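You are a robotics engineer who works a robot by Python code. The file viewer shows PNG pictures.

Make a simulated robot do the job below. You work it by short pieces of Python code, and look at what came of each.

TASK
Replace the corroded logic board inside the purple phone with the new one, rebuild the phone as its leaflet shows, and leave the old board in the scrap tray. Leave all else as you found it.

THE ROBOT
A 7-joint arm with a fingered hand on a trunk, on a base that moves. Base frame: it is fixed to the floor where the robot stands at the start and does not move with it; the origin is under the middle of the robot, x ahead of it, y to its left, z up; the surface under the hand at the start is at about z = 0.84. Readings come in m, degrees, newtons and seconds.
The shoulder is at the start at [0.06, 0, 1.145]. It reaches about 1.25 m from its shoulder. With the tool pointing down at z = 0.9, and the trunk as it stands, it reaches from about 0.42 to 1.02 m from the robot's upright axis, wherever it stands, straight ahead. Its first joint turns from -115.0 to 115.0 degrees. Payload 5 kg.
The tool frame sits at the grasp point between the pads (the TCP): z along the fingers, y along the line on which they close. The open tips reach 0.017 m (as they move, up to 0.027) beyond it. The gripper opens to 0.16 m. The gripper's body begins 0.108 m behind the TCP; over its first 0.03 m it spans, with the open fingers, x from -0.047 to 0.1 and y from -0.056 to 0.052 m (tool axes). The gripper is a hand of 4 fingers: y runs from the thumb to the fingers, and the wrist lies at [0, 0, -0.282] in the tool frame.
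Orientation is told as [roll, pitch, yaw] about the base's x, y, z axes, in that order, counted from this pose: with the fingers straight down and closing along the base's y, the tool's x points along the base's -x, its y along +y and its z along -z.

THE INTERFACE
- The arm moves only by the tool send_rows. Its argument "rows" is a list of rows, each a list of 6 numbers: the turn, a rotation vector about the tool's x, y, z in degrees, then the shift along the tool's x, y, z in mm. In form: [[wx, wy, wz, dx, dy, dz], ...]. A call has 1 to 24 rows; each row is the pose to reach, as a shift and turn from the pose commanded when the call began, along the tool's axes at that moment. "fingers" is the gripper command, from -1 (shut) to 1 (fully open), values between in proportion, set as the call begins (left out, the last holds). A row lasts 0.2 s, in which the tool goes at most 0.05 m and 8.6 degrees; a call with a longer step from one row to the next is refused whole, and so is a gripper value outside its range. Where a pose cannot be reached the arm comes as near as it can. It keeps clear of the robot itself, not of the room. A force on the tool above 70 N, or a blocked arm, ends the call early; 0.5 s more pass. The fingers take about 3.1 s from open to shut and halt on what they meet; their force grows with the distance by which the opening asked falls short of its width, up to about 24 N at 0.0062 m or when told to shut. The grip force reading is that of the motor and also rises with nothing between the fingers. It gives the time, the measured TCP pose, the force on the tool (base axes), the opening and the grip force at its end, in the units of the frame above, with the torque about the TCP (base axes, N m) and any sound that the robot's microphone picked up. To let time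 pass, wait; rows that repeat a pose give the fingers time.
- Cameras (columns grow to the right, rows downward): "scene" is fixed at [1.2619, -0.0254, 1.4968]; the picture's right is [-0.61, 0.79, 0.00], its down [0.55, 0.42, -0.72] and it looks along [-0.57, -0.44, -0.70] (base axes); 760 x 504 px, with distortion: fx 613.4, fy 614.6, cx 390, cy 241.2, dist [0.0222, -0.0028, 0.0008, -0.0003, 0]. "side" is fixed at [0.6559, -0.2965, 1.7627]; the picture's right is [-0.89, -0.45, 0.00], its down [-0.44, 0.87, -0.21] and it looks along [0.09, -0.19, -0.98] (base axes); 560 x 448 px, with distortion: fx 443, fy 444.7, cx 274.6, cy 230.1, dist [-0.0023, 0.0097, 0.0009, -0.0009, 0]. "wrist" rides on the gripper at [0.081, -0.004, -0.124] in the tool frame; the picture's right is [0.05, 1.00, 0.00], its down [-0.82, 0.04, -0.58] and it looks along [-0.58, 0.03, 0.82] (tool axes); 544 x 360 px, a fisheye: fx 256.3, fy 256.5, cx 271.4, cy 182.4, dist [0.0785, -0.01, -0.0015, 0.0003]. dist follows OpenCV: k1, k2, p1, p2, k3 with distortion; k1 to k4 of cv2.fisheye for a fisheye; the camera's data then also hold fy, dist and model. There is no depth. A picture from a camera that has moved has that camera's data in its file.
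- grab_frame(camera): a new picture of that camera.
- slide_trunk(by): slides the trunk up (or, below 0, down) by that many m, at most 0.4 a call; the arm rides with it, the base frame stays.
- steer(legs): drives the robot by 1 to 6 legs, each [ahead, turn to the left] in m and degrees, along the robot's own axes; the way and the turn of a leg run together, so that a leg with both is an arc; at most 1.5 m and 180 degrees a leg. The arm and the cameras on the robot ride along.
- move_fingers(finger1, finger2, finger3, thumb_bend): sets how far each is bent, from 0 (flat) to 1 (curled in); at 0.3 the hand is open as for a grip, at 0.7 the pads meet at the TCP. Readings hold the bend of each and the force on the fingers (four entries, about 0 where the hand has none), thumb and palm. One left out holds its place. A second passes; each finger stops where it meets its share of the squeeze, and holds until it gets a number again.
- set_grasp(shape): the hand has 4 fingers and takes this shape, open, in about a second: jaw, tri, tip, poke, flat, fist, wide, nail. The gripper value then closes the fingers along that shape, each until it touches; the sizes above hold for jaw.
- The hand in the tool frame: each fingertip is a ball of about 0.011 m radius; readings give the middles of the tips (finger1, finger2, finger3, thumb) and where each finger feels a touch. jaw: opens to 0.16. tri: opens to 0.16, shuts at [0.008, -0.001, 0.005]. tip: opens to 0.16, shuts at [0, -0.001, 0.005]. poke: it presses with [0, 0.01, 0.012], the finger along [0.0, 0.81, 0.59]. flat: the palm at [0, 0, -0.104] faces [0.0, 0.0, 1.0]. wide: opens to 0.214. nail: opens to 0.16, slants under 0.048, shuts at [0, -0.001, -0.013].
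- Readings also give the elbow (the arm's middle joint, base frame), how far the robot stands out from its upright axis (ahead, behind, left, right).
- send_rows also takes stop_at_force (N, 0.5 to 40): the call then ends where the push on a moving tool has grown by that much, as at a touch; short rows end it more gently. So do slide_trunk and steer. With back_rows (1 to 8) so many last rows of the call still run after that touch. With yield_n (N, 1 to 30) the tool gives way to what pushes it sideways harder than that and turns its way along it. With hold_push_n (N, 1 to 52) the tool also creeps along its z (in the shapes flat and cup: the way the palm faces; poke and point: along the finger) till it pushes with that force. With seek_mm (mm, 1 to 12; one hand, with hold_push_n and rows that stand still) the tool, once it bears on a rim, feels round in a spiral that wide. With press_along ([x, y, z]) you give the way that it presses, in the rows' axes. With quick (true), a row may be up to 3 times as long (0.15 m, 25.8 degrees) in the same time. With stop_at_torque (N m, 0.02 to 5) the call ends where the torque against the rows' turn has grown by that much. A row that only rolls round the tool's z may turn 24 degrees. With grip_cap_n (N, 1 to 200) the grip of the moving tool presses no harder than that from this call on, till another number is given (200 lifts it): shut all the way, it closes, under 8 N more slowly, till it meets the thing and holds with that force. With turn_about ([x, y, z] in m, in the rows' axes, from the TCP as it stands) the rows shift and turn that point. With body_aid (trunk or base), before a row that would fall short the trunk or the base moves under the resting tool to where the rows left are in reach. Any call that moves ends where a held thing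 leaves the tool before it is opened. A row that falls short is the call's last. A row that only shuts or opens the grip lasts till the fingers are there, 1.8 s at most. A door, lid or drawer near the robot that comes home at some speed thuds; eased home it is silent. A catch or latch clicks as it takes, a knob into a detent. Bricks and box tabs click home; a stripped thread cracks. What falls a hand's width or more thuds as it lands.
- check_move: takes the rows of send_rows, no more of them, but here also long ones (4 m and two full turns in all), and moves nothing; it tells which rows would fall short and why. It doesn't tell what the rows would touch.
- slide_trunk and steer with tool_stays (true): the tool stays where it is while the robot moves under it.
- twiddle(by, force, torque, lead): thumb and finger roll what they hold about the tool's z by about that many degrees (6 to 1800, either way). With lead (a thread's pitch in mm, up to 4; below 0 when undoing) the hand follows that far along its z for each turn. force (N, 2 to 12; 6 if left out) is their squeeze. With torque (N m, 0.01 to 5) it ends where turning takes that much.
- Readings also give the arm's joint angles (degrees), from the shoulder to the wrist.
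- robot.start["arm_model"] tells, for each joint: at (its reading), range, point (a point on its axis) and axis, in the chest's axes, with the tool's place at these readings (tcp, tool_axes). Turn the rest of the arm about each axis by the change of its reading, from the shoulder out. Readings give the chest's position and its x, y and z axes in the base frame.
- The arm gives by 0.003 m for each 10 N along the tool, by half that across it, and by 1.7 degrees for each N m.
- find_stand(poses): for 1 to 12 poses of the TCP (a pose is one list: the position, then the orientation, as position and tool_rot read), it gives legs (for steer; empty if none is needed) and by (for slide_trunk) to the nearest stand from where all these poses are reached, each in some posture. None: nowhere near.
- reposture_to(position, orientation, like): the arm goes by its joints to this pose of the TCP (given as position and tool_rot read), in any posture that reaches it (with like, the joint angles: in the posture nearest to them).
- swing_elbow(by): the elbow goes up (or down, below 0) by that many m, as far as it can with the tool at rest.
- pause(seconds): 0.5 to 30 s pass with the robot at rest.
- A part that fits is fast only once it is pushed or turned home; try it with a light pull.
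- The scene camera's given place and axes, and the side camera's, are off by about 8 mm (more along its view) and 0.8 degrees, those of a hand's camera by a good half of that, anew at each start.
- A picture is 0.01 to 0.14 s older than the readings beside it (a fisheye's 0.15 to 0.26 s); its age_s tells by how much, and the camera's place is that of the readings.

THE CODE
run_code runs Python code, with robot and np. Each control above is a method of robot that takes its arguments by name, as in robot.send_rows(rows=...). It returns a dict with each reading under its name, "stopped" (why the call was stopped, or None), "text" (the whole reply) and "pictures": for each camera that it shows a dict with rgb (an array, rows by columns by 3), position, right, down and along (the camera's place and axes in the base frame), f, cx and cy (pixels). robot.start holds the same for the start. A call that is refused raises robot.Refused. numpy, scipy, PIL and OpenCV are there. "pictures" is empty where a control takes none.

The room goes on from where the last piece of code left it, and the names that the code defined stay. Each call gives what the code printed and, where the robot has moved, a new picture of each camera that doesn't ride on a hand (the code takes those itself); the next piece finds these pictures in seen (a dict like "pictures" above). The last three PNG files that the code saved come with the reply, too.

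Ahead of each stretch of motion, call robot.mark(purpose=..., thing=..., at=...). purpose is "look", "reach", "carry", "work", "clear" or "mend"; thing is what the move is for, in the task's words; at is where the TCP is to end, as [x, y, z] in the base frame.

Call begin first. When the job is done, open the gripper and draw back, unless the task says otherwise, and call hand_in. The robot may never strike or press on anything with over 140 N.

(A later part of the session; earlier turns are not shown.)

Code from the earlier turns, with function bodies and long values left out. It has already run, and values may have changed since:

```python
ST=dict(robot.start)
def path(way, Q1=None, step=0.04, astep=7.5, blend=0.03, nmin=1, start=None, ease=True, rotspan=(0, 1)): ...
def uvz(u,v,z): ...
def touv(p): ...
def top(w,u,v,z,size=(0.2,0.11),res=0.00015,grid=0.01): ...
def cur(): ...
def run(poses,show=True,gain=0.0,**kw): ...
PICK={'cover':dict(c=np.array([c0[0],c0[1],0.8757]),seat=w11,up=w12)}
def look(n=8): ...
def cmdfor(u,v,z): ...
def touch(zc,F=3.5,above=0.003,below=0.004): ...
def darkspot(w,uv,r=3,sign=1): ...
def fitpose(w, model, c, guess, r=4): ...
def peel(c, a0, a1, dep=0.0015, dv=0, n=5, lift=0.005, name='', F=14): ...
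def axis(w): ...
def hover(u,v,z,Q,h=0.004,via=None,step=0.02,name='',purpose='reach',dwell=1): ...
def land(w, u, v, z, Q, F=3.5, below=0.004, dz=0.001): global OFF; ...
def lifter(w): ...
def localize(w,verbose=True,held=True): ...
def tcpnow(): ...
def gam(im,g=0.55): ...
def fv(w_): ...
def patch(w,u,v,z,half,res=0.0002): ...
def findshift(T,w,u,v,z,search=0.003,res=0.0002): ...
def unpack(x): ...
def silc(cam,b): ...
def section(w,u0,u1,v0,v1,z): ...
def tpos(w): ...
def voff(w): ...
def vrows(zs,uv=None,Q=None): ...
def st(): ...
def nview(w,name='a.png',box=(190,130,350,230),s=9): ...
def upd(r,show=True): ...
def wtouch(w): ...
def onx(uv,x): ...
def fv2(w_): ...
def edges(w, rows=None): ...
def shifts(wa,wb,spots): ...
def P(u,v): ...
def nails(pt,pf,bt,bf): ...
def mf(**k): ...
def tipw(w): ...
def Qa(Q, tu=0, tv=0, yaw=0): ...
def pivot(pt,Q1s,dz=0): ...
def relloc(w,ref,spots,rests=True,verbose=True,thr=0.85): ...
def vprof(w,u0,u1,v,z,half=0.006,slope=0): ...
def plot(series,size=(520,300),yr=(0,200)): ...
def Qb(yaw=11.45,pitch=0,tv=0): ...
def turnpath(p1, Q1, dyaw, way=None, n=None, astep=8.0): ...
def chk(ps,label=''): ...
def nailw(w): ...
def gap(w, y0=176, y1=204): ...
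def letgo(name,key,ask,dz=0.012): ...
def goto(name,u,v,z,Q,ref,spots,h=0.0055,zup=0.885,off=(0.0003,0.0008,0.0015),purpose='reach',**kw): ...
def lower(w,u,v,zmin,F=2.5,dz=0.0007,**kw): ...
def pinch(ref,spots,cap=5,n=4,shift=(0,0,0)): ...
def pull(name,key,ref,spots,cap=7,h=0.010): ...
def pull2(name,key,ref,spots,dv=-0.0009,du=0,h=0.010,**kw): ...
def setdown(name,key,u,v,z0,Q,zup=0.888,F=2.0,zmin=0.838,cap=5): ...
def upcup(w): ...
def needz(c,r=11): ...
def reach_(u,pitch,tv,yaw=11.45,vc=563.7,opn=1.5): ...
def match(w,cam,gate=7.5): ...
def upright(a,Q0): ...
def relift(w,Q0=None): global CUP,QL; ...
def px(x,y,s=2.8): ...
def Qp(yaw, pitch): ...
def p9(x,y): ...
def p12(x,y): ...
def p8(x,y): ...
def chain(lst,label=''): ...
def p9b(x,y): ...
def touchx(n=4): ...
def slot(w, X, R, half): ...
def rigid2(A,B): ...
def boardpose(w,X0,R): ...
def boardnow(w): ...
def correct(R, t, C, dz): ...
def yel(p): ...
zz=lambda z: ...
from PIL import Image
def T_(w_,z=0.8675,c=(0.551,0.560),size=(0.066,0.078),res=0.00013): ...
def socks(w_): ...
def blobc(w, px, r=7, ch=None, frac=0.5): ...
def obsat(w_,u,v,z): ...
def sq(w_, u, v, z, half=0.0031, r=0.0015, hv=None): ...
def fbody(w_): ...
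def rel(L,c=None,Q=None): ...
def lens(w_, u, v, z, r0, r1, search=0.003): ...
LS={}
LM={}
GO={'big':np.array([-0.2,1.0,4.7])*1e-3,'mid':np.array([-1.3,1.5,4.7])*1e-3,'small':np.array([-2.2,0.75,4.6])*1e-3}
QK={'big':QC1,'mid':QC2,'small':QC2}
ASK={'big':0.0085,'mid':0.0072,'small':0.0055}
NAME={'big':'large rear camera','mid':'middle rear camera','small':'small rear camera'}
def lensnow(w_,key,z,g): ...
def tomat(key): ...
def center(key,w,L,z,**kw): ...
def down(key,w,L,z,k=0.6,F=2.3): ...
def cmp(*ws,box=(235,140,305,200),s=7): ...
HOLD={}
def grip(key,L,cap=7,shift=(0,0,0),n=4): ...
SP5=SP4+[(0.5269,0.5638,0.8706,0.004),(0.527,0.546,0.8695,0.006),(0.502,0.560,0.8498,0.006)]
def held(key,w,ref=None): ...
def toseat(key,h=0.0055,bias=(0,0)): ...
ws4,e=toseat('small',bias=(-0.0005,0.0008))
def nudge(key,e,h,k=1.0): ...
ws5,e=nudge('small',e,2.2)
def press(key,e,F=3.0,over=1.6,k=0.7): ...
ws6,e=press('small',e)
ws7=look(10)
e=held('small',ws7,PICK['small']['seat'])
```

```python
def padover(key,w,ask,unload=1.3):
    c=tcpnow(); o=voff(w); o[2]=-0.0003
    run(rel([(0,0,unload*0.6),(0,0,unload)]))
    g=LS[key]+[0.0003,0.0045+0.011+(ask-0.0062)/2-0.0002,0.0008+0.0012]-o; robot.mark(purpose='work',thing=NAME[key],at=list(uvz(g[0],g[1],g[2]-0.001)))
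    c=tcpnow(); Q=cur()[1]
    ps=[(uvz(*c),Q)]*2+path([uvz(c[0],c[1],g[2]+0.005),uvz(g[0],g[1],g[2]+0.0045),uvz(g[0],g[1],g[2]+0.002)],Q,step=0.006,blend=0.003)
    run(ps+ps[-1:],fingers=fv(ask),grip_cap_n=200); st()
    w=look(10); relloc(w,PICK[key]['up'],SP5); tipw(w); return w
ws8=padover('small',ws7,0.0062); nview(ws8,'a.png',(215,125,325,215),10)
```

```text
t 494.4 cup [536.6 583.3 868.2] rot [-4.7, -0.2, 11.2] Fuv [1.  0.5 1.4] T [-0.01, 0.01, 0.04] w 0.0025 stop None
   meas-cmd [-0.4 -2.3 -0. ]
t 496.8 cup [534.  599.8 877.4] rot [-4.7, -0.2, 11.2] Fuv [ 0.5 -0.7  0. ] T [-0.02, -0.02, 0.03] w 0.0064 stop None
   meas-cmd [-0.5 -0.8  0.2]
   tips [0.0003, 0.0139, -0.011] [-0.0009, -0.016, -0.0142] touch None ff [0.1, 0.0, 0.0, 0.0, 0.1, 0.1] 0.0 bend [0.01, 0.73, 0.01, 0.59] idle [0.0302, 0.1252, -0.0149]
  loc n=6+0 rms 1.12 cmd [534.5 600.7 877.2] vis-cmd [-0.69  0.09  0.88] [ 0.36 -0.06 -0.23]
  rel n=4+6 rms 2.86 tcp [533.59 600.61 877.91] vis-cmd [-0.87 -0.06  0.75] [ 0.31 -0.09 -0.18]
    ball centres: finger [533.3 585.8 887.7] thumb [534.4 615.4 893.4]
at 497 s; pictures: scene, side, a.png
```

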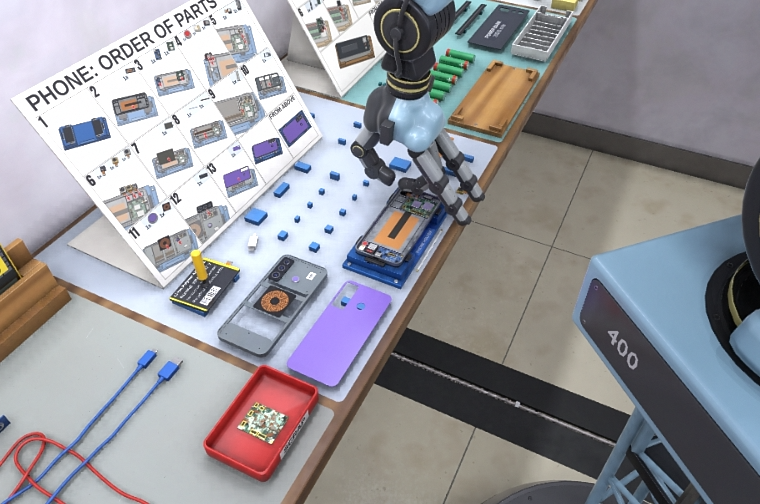

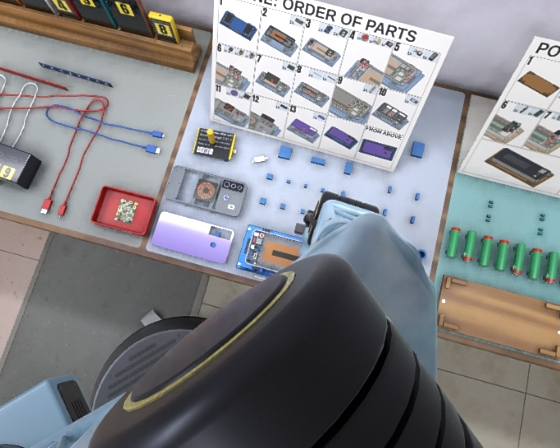

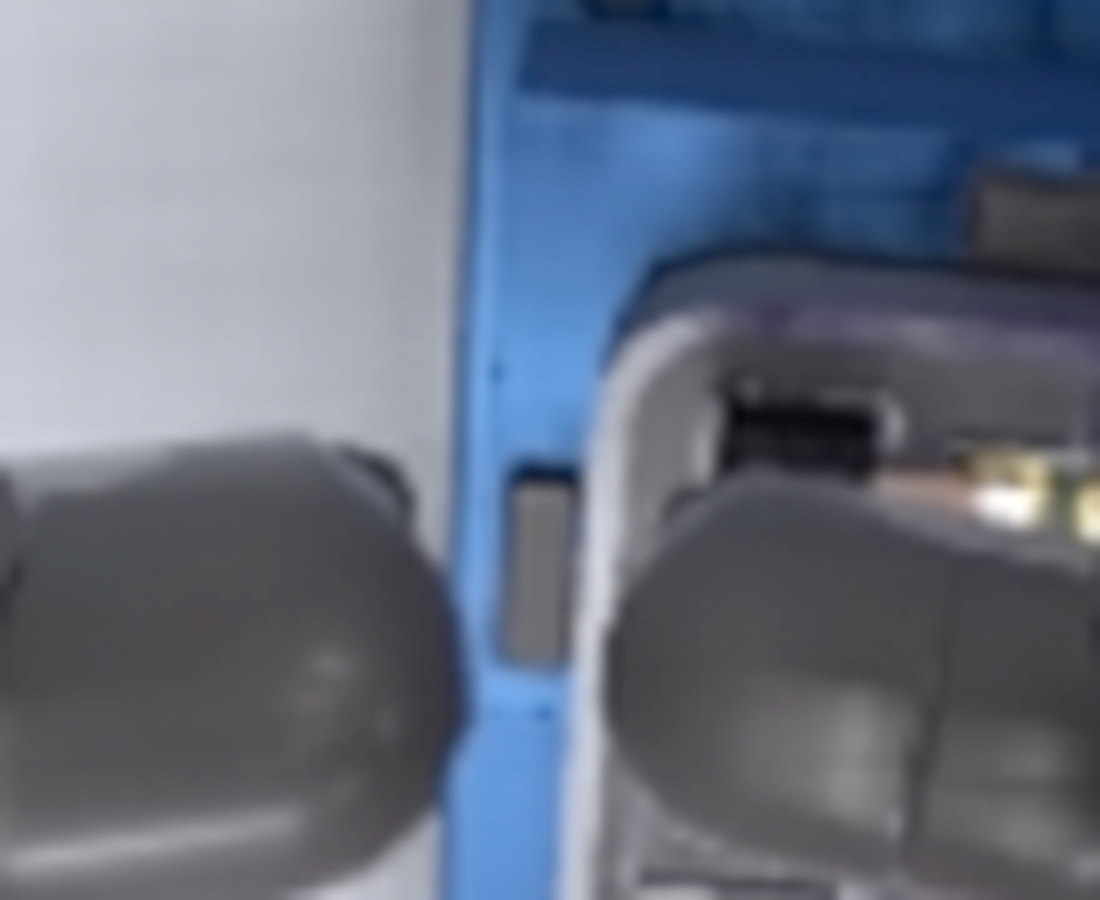

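```python
print(ST['clock'],tcpnow()*1000)
def padpress(key,w,F=4.0,n=12):
    p,Q=w['vis']; b=touv(p+Q@np.array(ST['fingertips'][1])); d=(LS[key]-b)*1000
    r=run(rel([(d[0]*min(1,(i+1)/2),d[1]*min(1,(i+1)/2),-1.0-0.6*i) for i in range(n)]),stop_at_force=F); st()
    w=look(10); relloc(w,PICK[key]['up'],SP5); tipw(w); return w
ws9=padpress('small',ws8); nview(ws9,'a.png',(215,125,325,215),10)
```

```text
496.8 [534.4596 600.6636 877.1656]
t 500.0 cup [535.  598.8 869.8] rot [-4.7, -0.2, 11.2] Fuv [-0.1 -0.1  2.1] T [0.03, -0.01, 0.02] w 0.0068 stop stopped in row 12: the force on the tool changed by as much as was asked; the commanded pose now lies on the row's line, as far along as the tool got
   >> heard: snap
   >> stopped in row 12: the force on the tool changed by as much as was asked; the commanded pose now lies on the row's line, as far along as the tool got
   tips [0.0, 0.0128, -0.0124] [-0.0009, -0.016, -0.0142] touch [None, [-0.0008, 0.0138, -0.0033], None, None] ff [0.1, 1.7, 0.1, 0.0, 0.0, 0.0] 0.1 bend [0.01, 0.73, 0.01, 0.59] idle [0.0302, 0.1252, -0.0149]
  loc n=6+0 rms 1.07 cmd [535.4 600.  869.8] vis-cmd [-0.13 -0.81  0.21] [ 0.28  0.01 -0.27]
  rel n=4+6 rms 1.63 tcp [535.33 599.09 869.81] vis-cmd [-0.12 -0.88  0.01] [ 0.23 -0.02 -0.27]
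    ball centres: finger [535.4 585.3 881.1] thumb [536.1 613.9 885.3]
    contact [536.2 585.1 872. ]
at 500 s; pictures: scene, side, a.png
```

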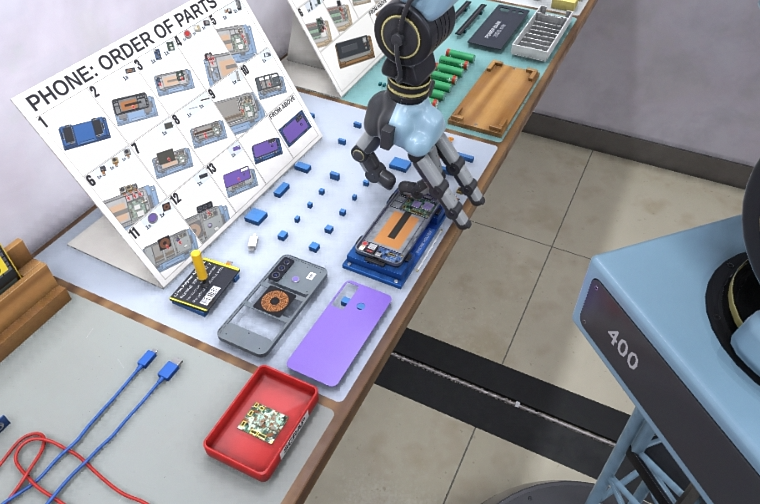

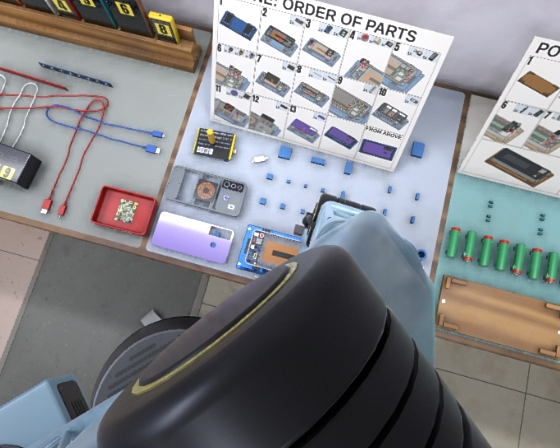

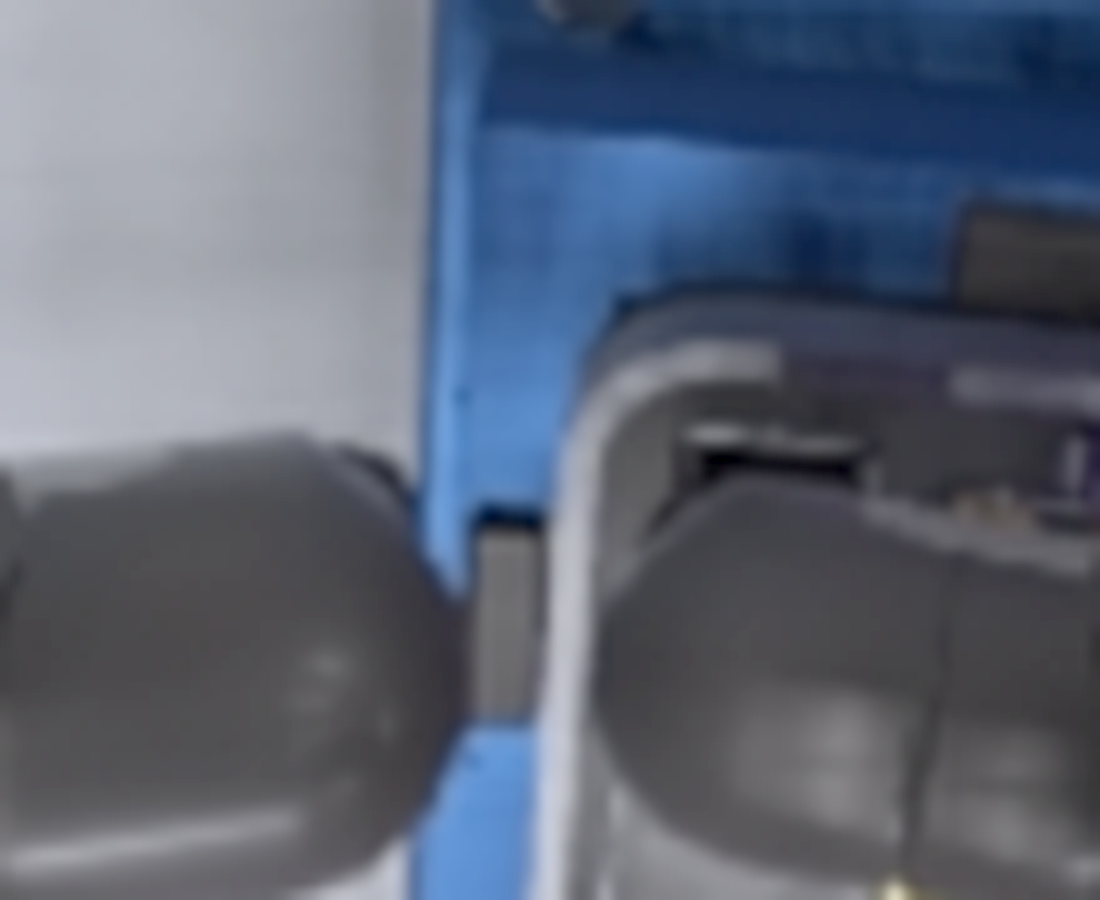

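```python
GO['mid']=np.array([-1.0,0.4,5.3])*1e-3; GO['big']=np.array([-0.4,0.4,5.3])*1e-3; ASK['mid']=0.0098; ASK['big']=0.0115
def tomat(key,bv=0.0022):
    g=LM[key]-GO[key]; c=tcpnow(); robot.mark(purpose='reach',thing=NAME[key],at=list(uvz(*g)))
    ps=path([uvz(c[0],c[1],0.886),uvz(g[0]+0.002,g[1]+bv,0.886),uvz(g[0],g[1]+bv,0.860),uvz(g[0],g[1]+bv,0.8485)],QK[key],step=0.022,blend=0.016,rotspan=(0.1,0.7))
    run(ps+ps[-1:],fingers=fv(ASK[key]),grip_cap_n=200); st(); w=look(10); L=lensnow(w,key,LM[key][2],LM[key]); print('   lens-tcp',((L-tpos(w))*1000).round(2)); nailw(w); return w,L
wm0,L=tomat('mid'); nview(wm0,'a.png',(215,125,325,215),10)
```

```text
t 503.4 cup [460.5 513.6 848.4] rot [-4.7, -0.2, 11.2] Fuv [ 0.1  0.7 -0.6] T [0.01, 0.04, 0.03] w 0.0103 stop None
   meas-cmd [ 0.  -3.2 -0.1]
   tips [-0.0002, 0.0164, -0.0107] [-0.0004, -0.0173, -0.0138] touch None ff [0.0, 0.1, 0.0, 0.1, 0.1, 0.0] 0.0 bend [0.01, 0.72, 0.01, 0.59] idle [0.0302, 0.1252, -0.0149]
  loc n=5+0 rms 0.44 cmd [460.5 516.8 848.5] vis-cmd [-1.09 -1.19  0.38] [ 0.21 -0.16 -0.18]
   lens [458.89 514.94   0.96] z 847.01
   lens-tcp [-0.51 -0.71 -1.87]
    nails: thumb [459.4 523.6 850.9] finger [459.4 507.5 850.6]
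at 503 s; pictures: scene, side, a.png
```

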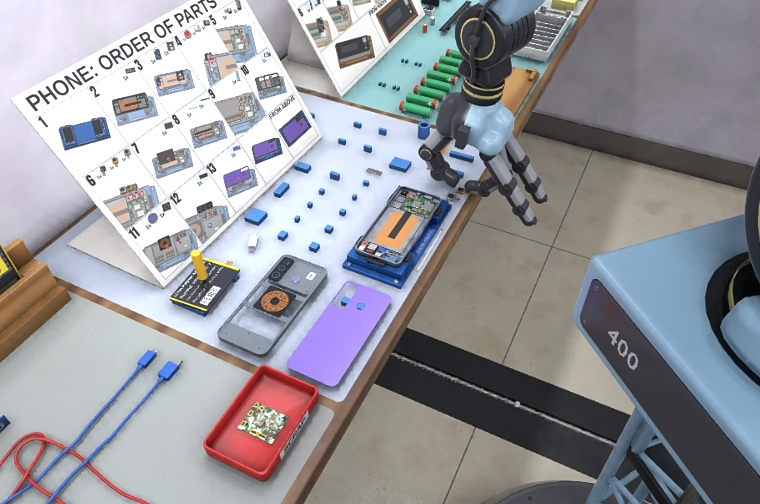

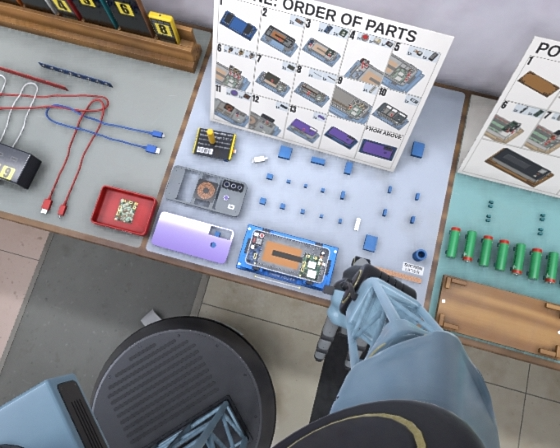

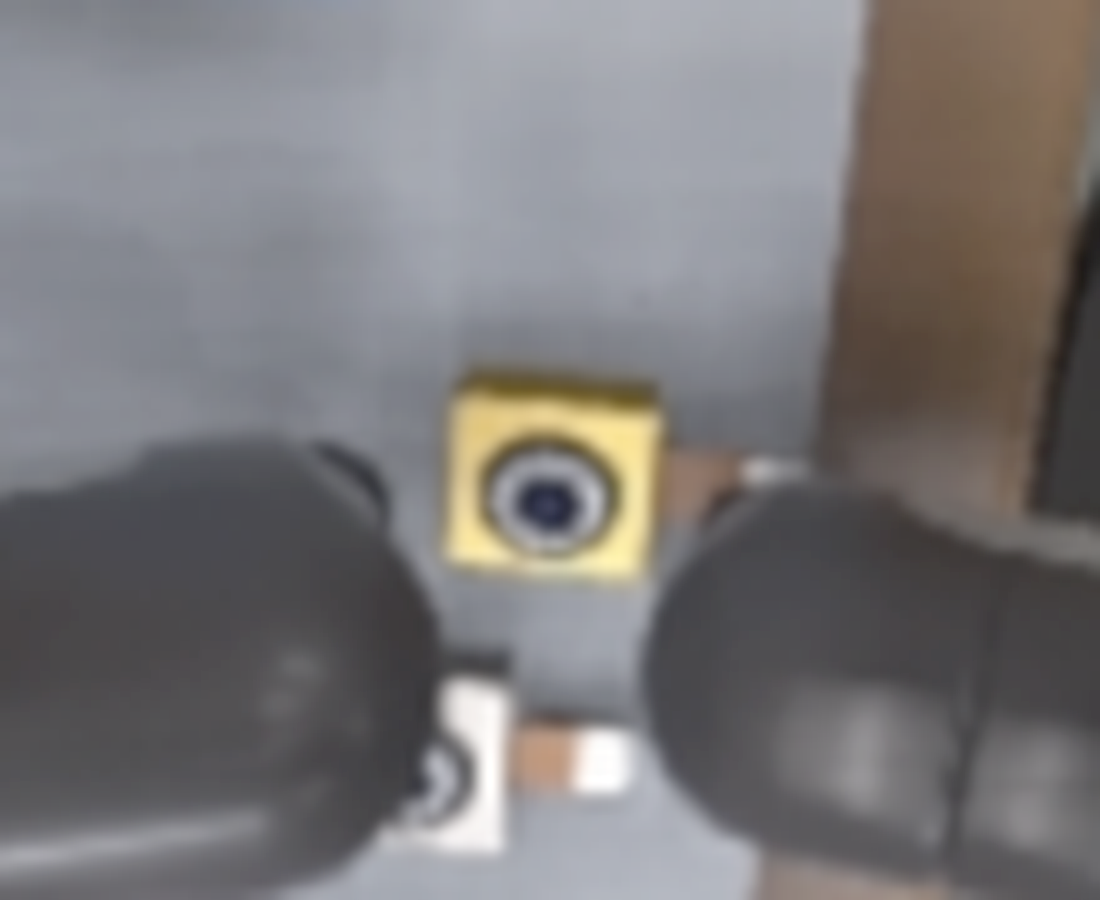

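```python
wm1,L=down('mid',wm0,L,0.8421,k=0.7); cmp(PICK['mid']['seat'],wm0,wm1)
```

```text
t 505.4 cup [461.6 513.9 842.5] rot [-4.7, -0.2, 11.2] Fuv [-0.7  0.5 -0.3] T [-0.02, 0.03, -0.01] w 0.0103 stop None
   meas-cmd [ 0.7 -2.2  0.8]
   tips [-0.0002, 0.0164, -0.0107] [-0.0004, -0.0173, -0.0138] touch None ff [0.1, 0.1, 0.0, 0.0, 0.0, 0.0] 0.0 bend [0.01, 0.72, 0.01, 0.59] idle [0.0302, 0.1252, -0.0149]
  loc n=3+0 rms 0.37 cmd [460.8 516.1 841.7] vis-cmd [ 0.07 -1.4   0.71] [ 0.28 -0.12 -0.28]
   lens [459.39 514.84   0.96] z 847.01
   lens-tcp [-1.51  0.18  4.59] want [-1.   0.4  5.3]
    nails: thumb [460.9 522.6 844.4] finger [460.9 506.5 844.2]
at 505 s; pictures: scene, side, a.png
```

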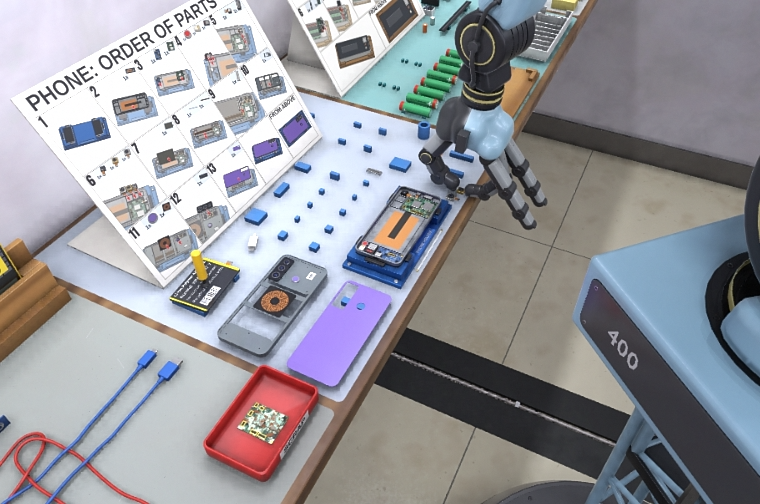

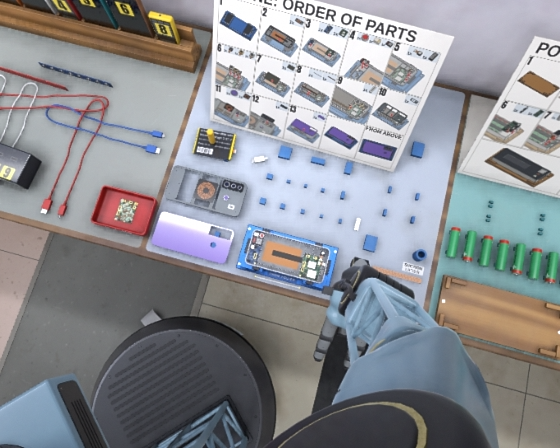

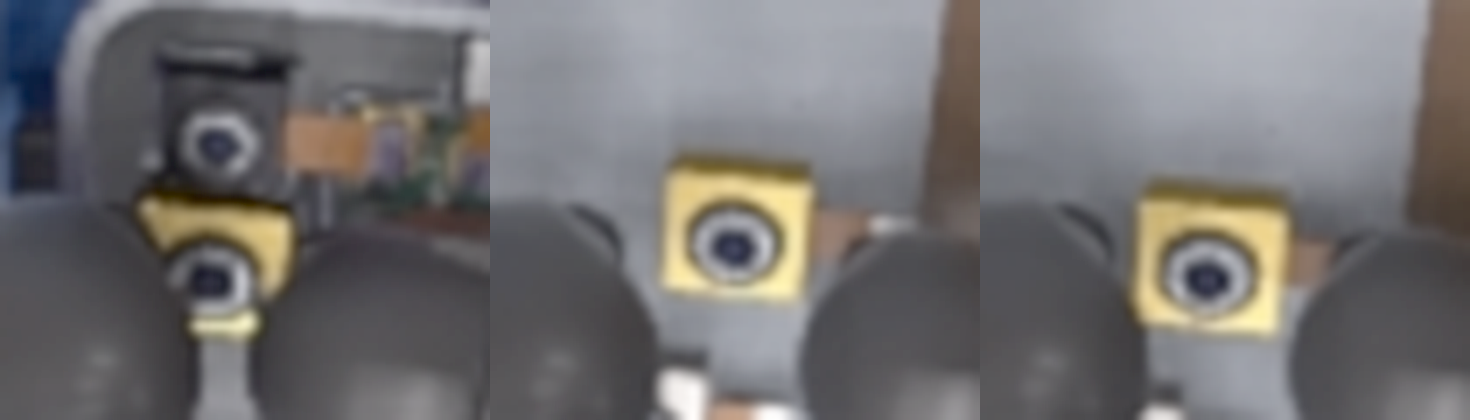

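```python
wm2,L=grip('mid',L,shift=(-0.2,0,-0.8)); cmp(PICK['mid']['seat'],wm1,wm2)
```

```text
t 507.3 cup [461.3 513.6 842.4] rot [-4.7, -0.2, 11.2] Fuv [-0.2 -0.5  0.8] T [0.02, 0.01, 0.01] w 0.0039 stop None
   >> mean force: [0.29, 0.47, 1.89]
   meas-cmd [ 0.7 -2.5  1.5]
   tips [0.0001, 0.0116, -0.012] [-0.0002, -0.015, -0.0144] touch [None, [0.0011, 0.0065, -0.0025], None, [0.0014, -0.0066, -0.0025]] ff [0.0, 8.3, 0.0, 0.0, 6.7, 0.0] 7.3 bend [0.2, 0.73, 0.23, 0.6] idle [0.0295, 0.1045, 0.0005]
  loc n=3+0 rms 0.43 cmd [460.6 516.1 840.9] vis-cmd [-0.7  -0.55  0.12] [ 0.29 -0.17 -0.18]
   lens [458.99 515.24   0.92] z 847.01
   lens-tcp [-0.94 -0.28  5.97]
at 507 s; pictures: scene, side, a.png
```

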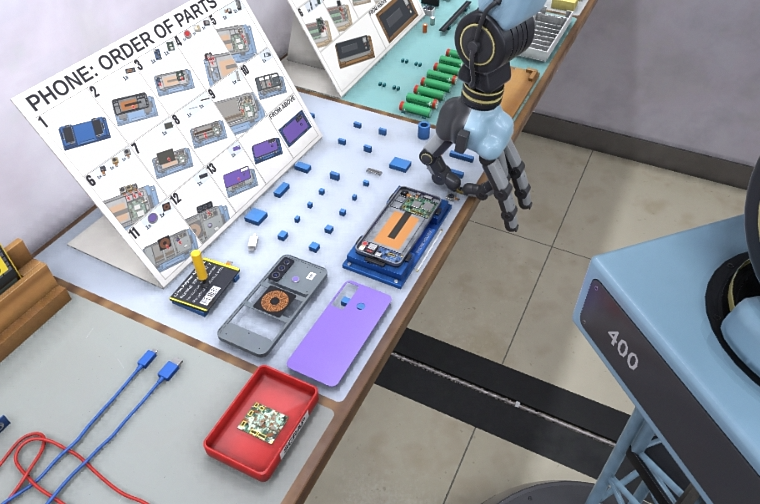

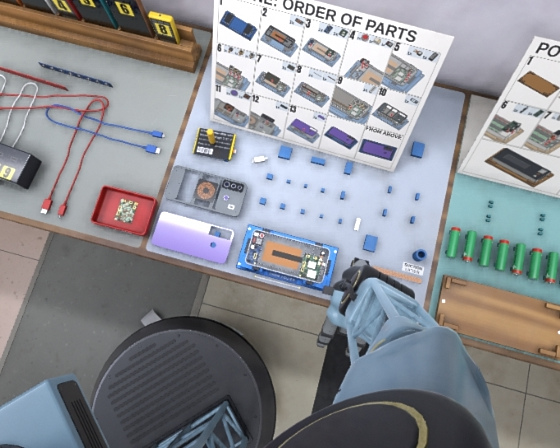

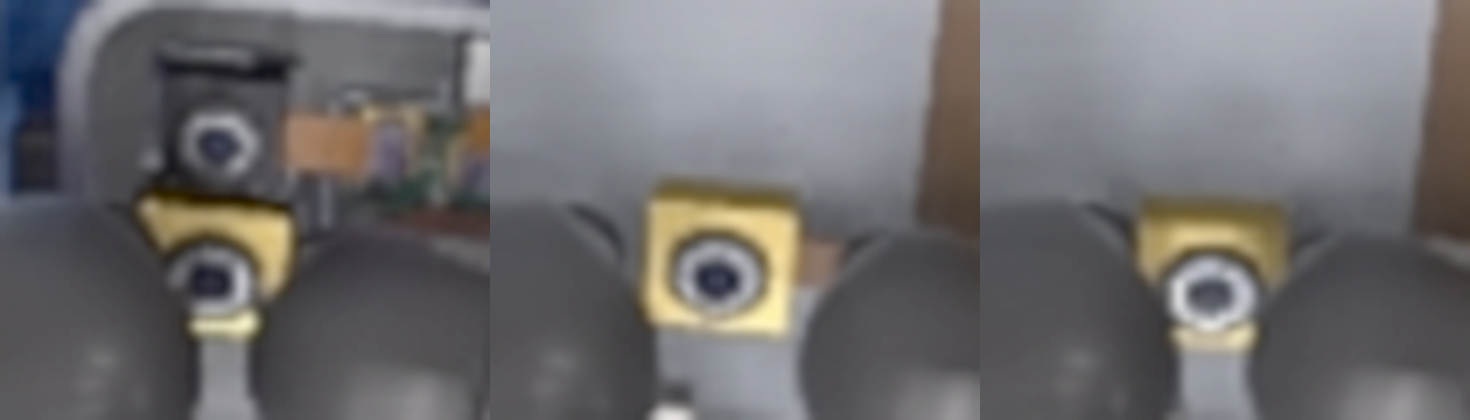

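```python
wm3,e=toseat('mid',bias=(0.0002,0.0005)); cmp(PICK['mid']['up'],wm2,wm3)
z=e[2]+LS['mid'][2]
Image.fromarray(np.hstack([gam(top(w_,0.5475,0.583,zz,(0.03,0.03),0.00006,0.005),0.65) for w_,zz in ((PICK['mid']['hover'],0.8716),(PICK['mid']['seat'],0.8716),(wm3,z-0.0011))])).save('b.png')
```

```text
t 510.5 cup [549.2 583.5 873.5] rot [-4.6, -0.2, 11.3] Fuv [0.8 0.6 0.4] T [-0.02, -0.02, -0.02] w 0.0036 stop None
   meas-cmd [ 0.6 -2.6  1.2]
   tips [0.0, 0.0122, -0.0117] [-0.0002, -0.015, -0.0144] touch [None, [0.0011, 0.0059, -0.0023], None, [0.0014, -0.0076, -0.0018]] ff [0.1, 6.8, 0.1, 0.0, 6.0, 0.0] 6.9 bend [0.27, 0.73, 0.28, 0.6] idle [0.0298, 0.095, 0.0049]
  loc n=5+0 rms 0.60 cmd [548.6 586.1 872.3] vis-cmd [-0.18 -0.79  2.98] [ 0.3  -0.03 -0.21]
  rel n=5+9 rms 1.92 tcp [548.68 585.2  874.88] vis-cmd [ 0.12 -0.92  2.62] [ 0.15 -0.08 -0.26]
   lens [547.44 584.82   0.84] z 880.85
   lens-tcp [-1.24 -0.38  5.97] off seat [ 0.02 -0.52  8.12]
at 510 s; pictures: scene, side, a.png, b.png
```

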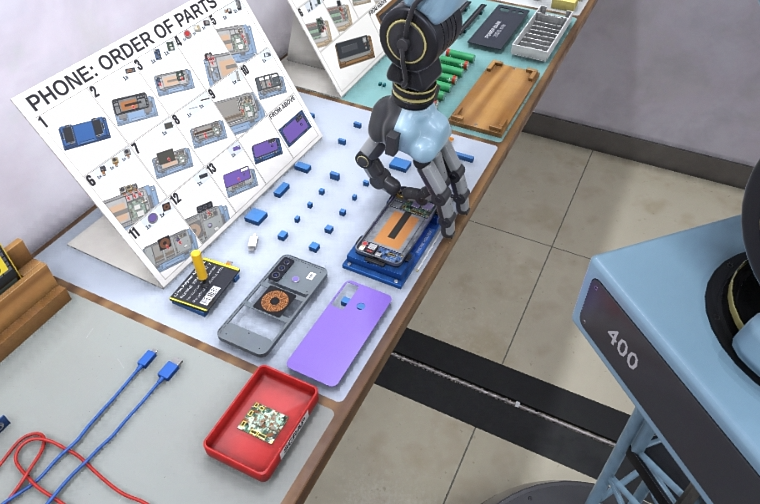

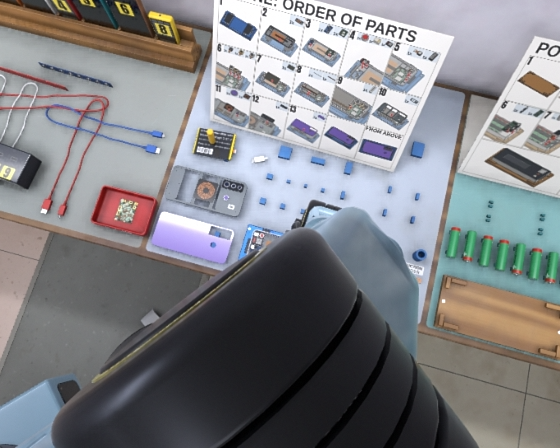

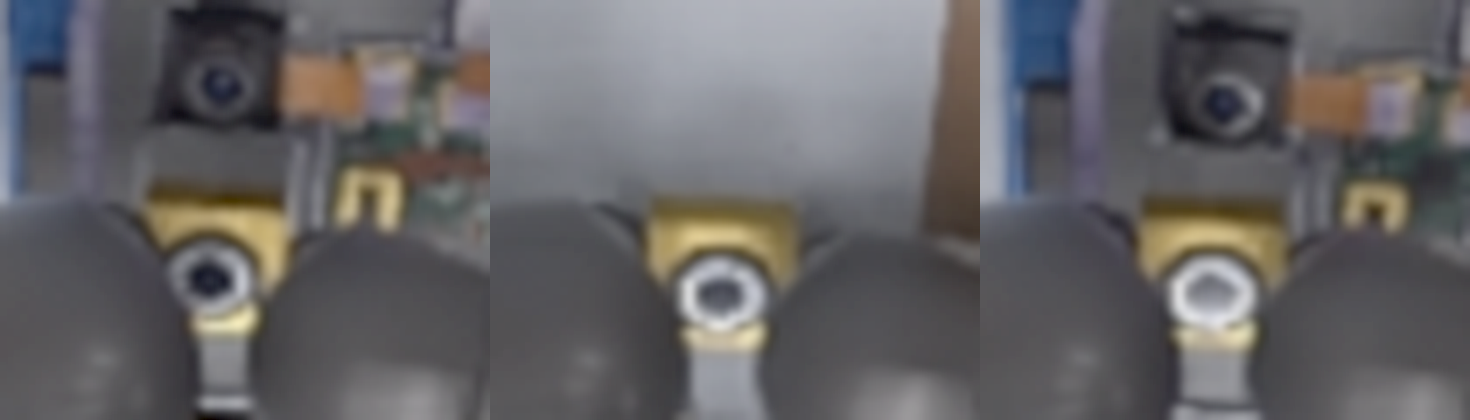

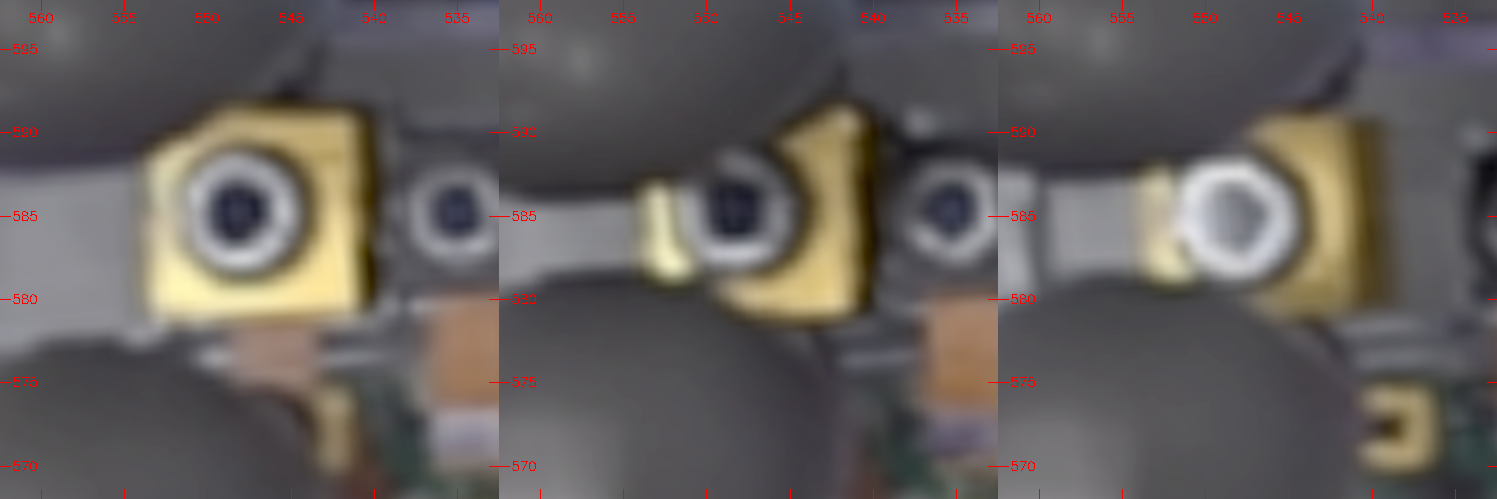

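```python
wm4,e=nudge('mid',e,3.2); cmp(PICK['mid']['seat'],wm3,wm4)
```

```text
t 511.8 cup [549.8 584.6 868.6] rot [-4.6, -0.1, 11.2] Fuv [0.1 0.1 0.7] T [-0.02, -0.02, 0.0] w 0.0036 stop stopped in row 3: the force on the tool changed by as much as was asked; the commanded pose now lies on the row's line, as far along as the tool got
   >> stopped in row 3: the force on the tool changed by as much as was asked; the commanded pose now lies on the row's line, as far along as the tool got
   tips [-0.0002, 0.0129, -0.0108] [-0.0002, -0.015, -0.0144] touch [None, [0.0008, 0.006, -0.002], None, [0.0014, -0.0068, -0.0016]] ff [0.0, 7.0, 0.0, 0.0, 6.9, 0.0] 7.1 bend [0.27, 0.73, 0.28, 0.6] idle [0.0298, 0.095, 0.0049]
  loc n=5+0 rms 0.67 cmd [548.5 586.6 867.3] vis-cmd [ 0.53 -0.9   0.82] [ 0.34 -0.03 -0.18]
  rel n=5+6 rms 0.98 tcp [549.41 585.66 868.21] vis-cmd [ 0.87 -0.98  0.88] [ 0.34  0.15 -0.29]
   lens [548.27 585.28   0.77] z 874.18
   lens-tcp [-1.14 -0.38  5.97] off seat [ 0.85 -0.06  1.46]
at 512 s; pictures: scene, side, a.png
```

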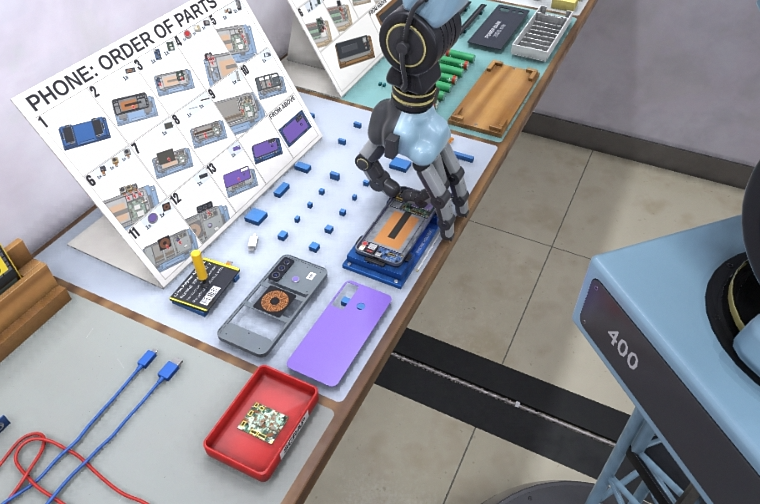

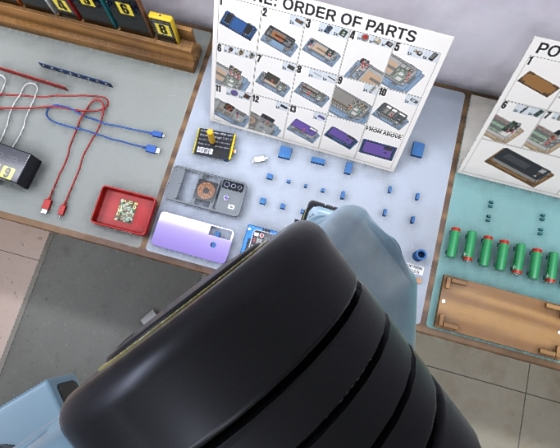

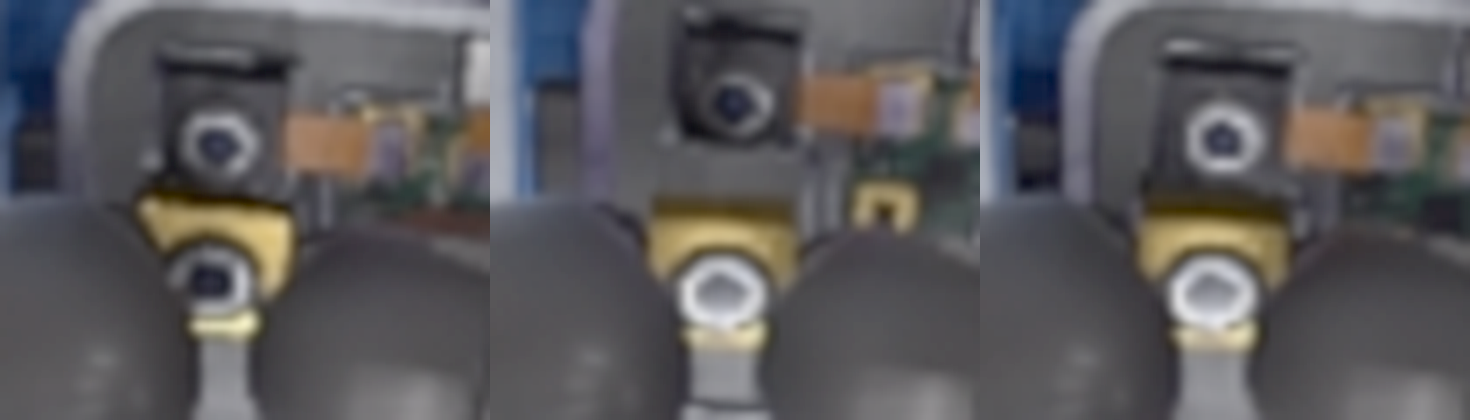

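```python
r=run(rel([(-0.5,0,0.6),(-1.1,0,0.7),(-1.3,0,0.4),(-1.3,0,0.2)]),stop_at_force=2.5); st(); wm5=look(10); e=held('mid',wm5,PICK['mid']['seat']); cmp(PICK['mid']['seat'],wm4,wm5)
for w_ in (PICK['mid']['seat'],wm4,wm5): lensnow(w_,'small',LS['small'][2],LS['small'])
```

```text
t 513.3 cup [548.8 585.  868.4] rot [-4.6, -0.1, 11.2] Fuv [0.5 0.9 0.3] T [0.0, -0.01, -0.01] w 0.0036 stop stopped in row 4: the force on the tool changed by as much as was asked; the commanded pose now lies on the row's line, as far along as the tool got
   >> stopped in row 4: the force on the tool changed by as much as was asked; the commanded pose now lies on the row's line, as far along as the tool got
   tips [0.0003, 0.0123, -0.0107] [-0.0002, -0.015, -0.0144] touch [None, [0.0016, 0.0071, -0.0012], None, [0.0007, -0.0067, -0.0026]] ff [0.0, 7.5, 0.0, 0.0, 6.4, 0.0] 7.0 bend [0.27, 0.73, 0.28, 0.6] idle [0.0298, 0.095, 0.0049]
  loc n=5+0 rms 0.83 cmd [547.2 586.6 868.4] vis-cmd [ 0.89 -1.11  0.28] [ 0.34  0.02 -0.22]
  rel n=5+8 rms 3.58 tcp [548.4  585.5  868.68] vis-cmd [ 1.16 -1.14  0.28] [ 0.32  0.16 -0.27]
   lens [547.26 585.11   0.72] z 874.65
   lens-tcp [-1.14 -0.38  5.97] off seat [-0.16 -0.22  1.93]
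   lens [534.69 585.35   0.8 ] z 872.87
   lens [534.59 585.15   0.96] z 872.87
   lens [534.59 585.15   0.94] z 872.87
at 513 s; pictures: scene, side, a.png
```

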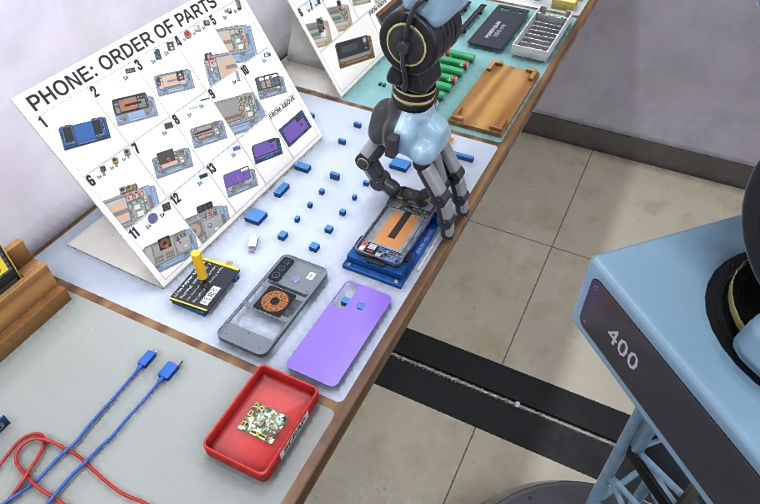

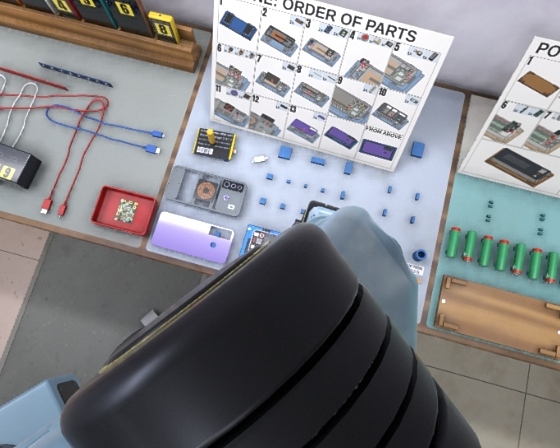

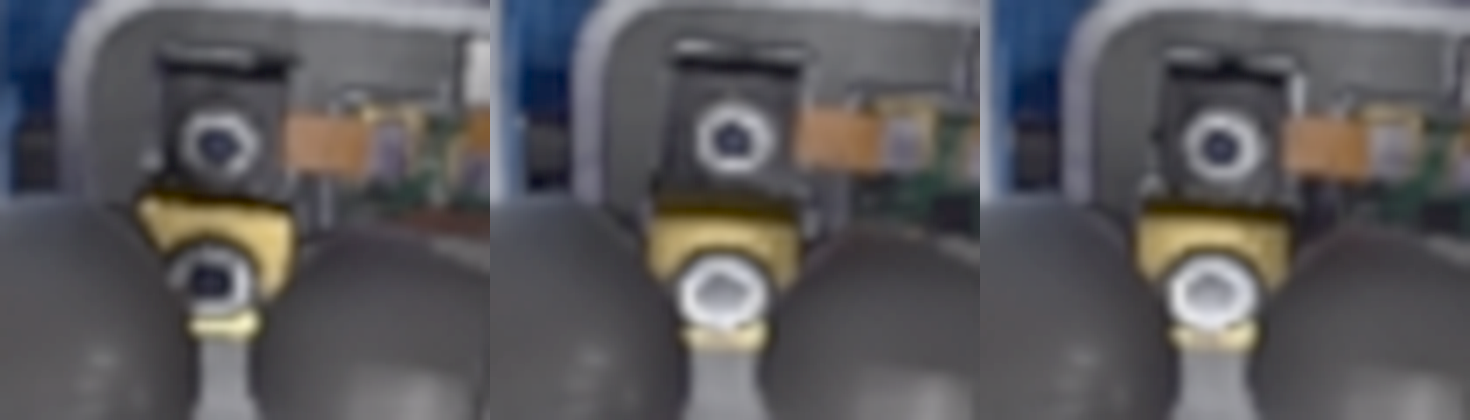

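```python
def padover(key,w,ask):
    o=voff(w); o[2]=0
    g=LS[key]+[0.0,0.0148+(ask-0.0062)/2,0.0015]-o; c=tcpnow(); Q=cur()[1]
    robot.mark(purpose='work',thing=NAME[key],at=list(uvz(g[0],g[1],g[2]-0.004)))
    ps=[(uvz(*c),Q)]*2+path([uvz(c[0],c[1],g[2]+0.003),uvz(g[0],g[1],g[2]+0.003),uvz(g[0],g[1],g[2]+0.0005)],Q,step=0.006,blend=0.003)
    run(ps+ps[-1:],fingers=fv(ask),grip_cap_n=200); st()
    w=look(10); relloc(w,PICK[key]['up'],SP5); tipw(w); return w
wm6=padover('mid',wm5,0.0085); nview(wm6,'a.png',(215,125,325,215),10)
```

```text
t 516.1 cup [546.5 600.8 875.1] rot [-4.6, -0.1, 11.2] Fuv [-0.3 -0.3 -0.4] T [-0.02, 0.02, 0.0] w 0.0077 stop None
   meas-cmd [ 0.2 -1.6  0.4]
   tips [0.0007, 0.015, -0.0109] [-0.0004, -0.0168, -0.0141] touch None ff [0.0, 0.1, 0.0, 0.1, 0.0, 0.1] 0.0 bend [0.02, 0.73, 0.02, 0.59] idle [0.0302, 0.1252, -0.0149]
  loc n=5+0 rms 1.53 cmd [546.3 602.4 874.7] vis-cmd [-0.5  -0.75  0.37] [ 0.32 -0.1  -0.18]
  rel n=5+4 rms 2.08 tcp [546.14 601.18 874.99] vis-cmd [-0.12 -1.25  0.26] [ 0.06 -0.   -0.3 ]
    ball centres: finger [545.5 585.3 884.6] thumb [546.5 616.7 890.5]
at 516 s; pictures: scene, side, a.png
```

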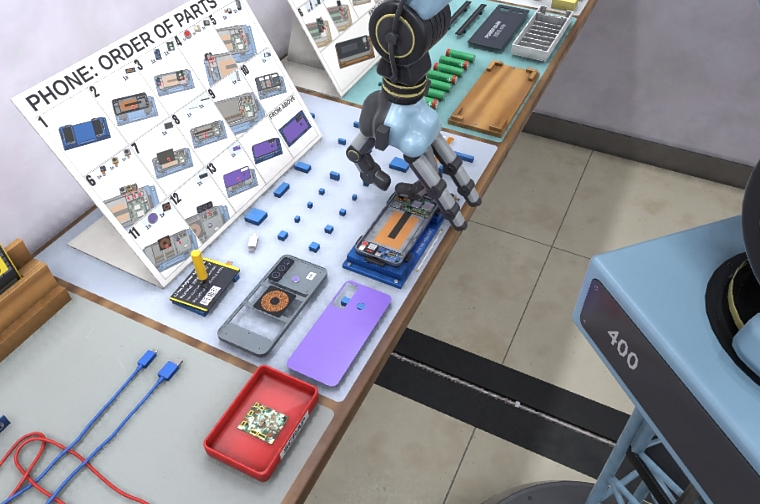

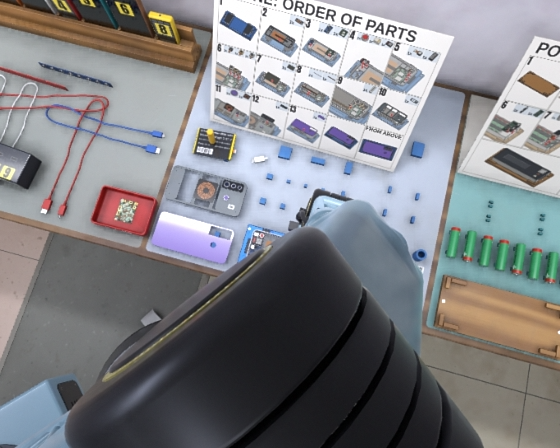

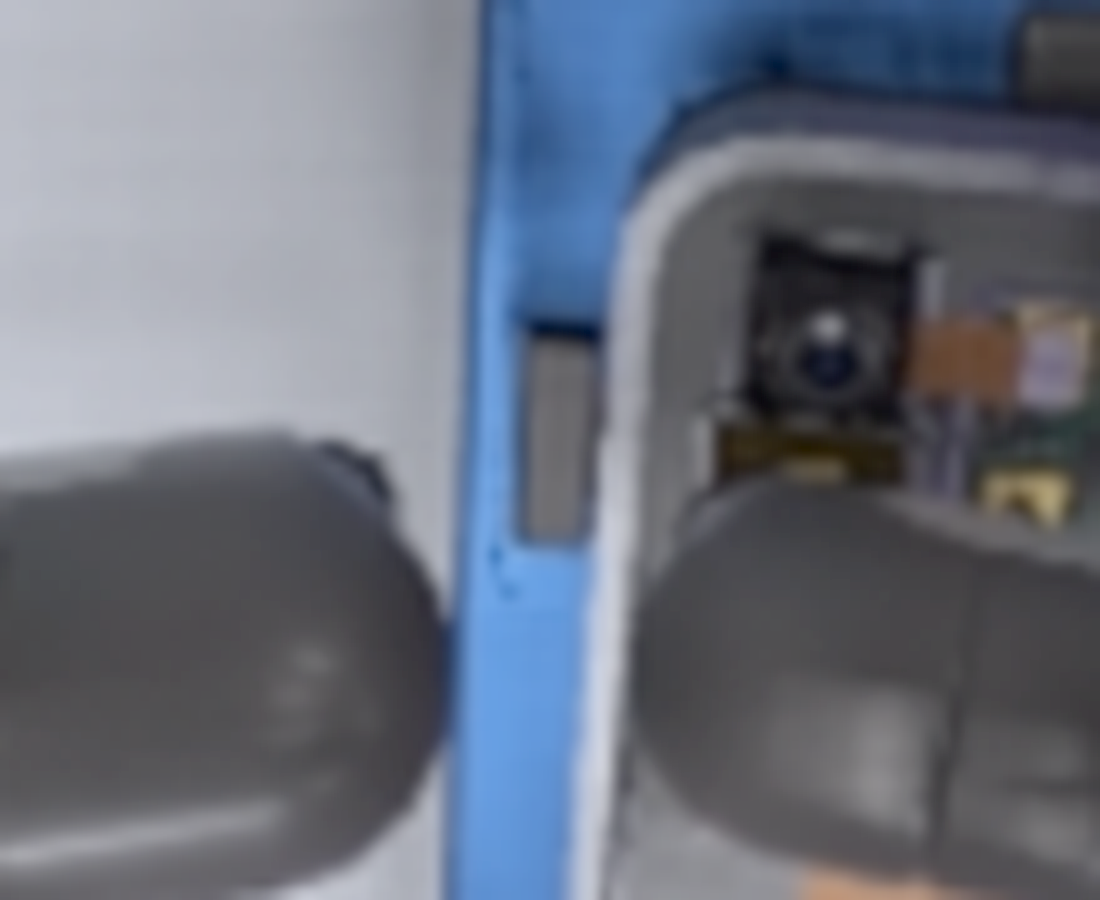

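```python
def padpress(key,w,F=4.0,n=11):
    p,Q=w['vis']; b=touv(p+Q@(np.array(ST['fingertips'][1])*[0,1,1])); d=(LS[key]-b)*1000*0.7
    r=run(rel([(d[0]*min(1,(i+1)/2),d[1]*min(1,(i+1)/2),-1.0-0.6*i) for i in range(n)]),stop_at_force=F); st()
    w=look(10); relloc(w,PICK[key]['up'],SP5); tipw(w); return w
wm7=padpress('mid',wm6); nview(wm7,'a.png',(215,125,325,215),10)
```

```text
t 518.8 cup [547.6 601.2 870.9] rot [-4.6, -0.1, 11.2] Fuv [0.4 0.6 2.3] T [0.01, 0.0, 0.0] w 0.0081 stop stopped in row 11: the force on the tool changed by as much as was asked; the commanded pose now lies on the row's line, as far along as the tool got
   >> heard: snap
   >> stopped in row 11: the force on the tool changed by as much as was asked; the commanded pose now lies on the row's line, as far along as the tool got
   tips [0.0, 0.0141, -0.0123] [-0.0004, -0.0168, -0.0141] touch [None, [-0.0002, 0.0151, -0.0026], None, None] ff [0.0, 1.8, 0.1, 0.0, 0.0, 0.0] 0.0 bend [0.02, 0.73, 0.02, 0.59] idle [0.0302, 0.1252, -0.0149]
  loc n=5+0 rms 0.84 cmd [547.1 602.5 870.9] vis-cmd [ 0.05 -0.66 -0.9 ] [ 0.33 -0.04 -0.21]
  rel n=5+6 rms 1.84 tcp [547.47 601.46 869.95] vis-cmd [ 0.38 -1.   -0.95] [ 0.15  0.02 -0.3 ]
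    ball centres: finger [547.6 586.4 881. ] thumb [547.8 617.  885.4]
    contact [547.8 586.2 871.3]
at 519 s; pictures: scene, side, a.png
```

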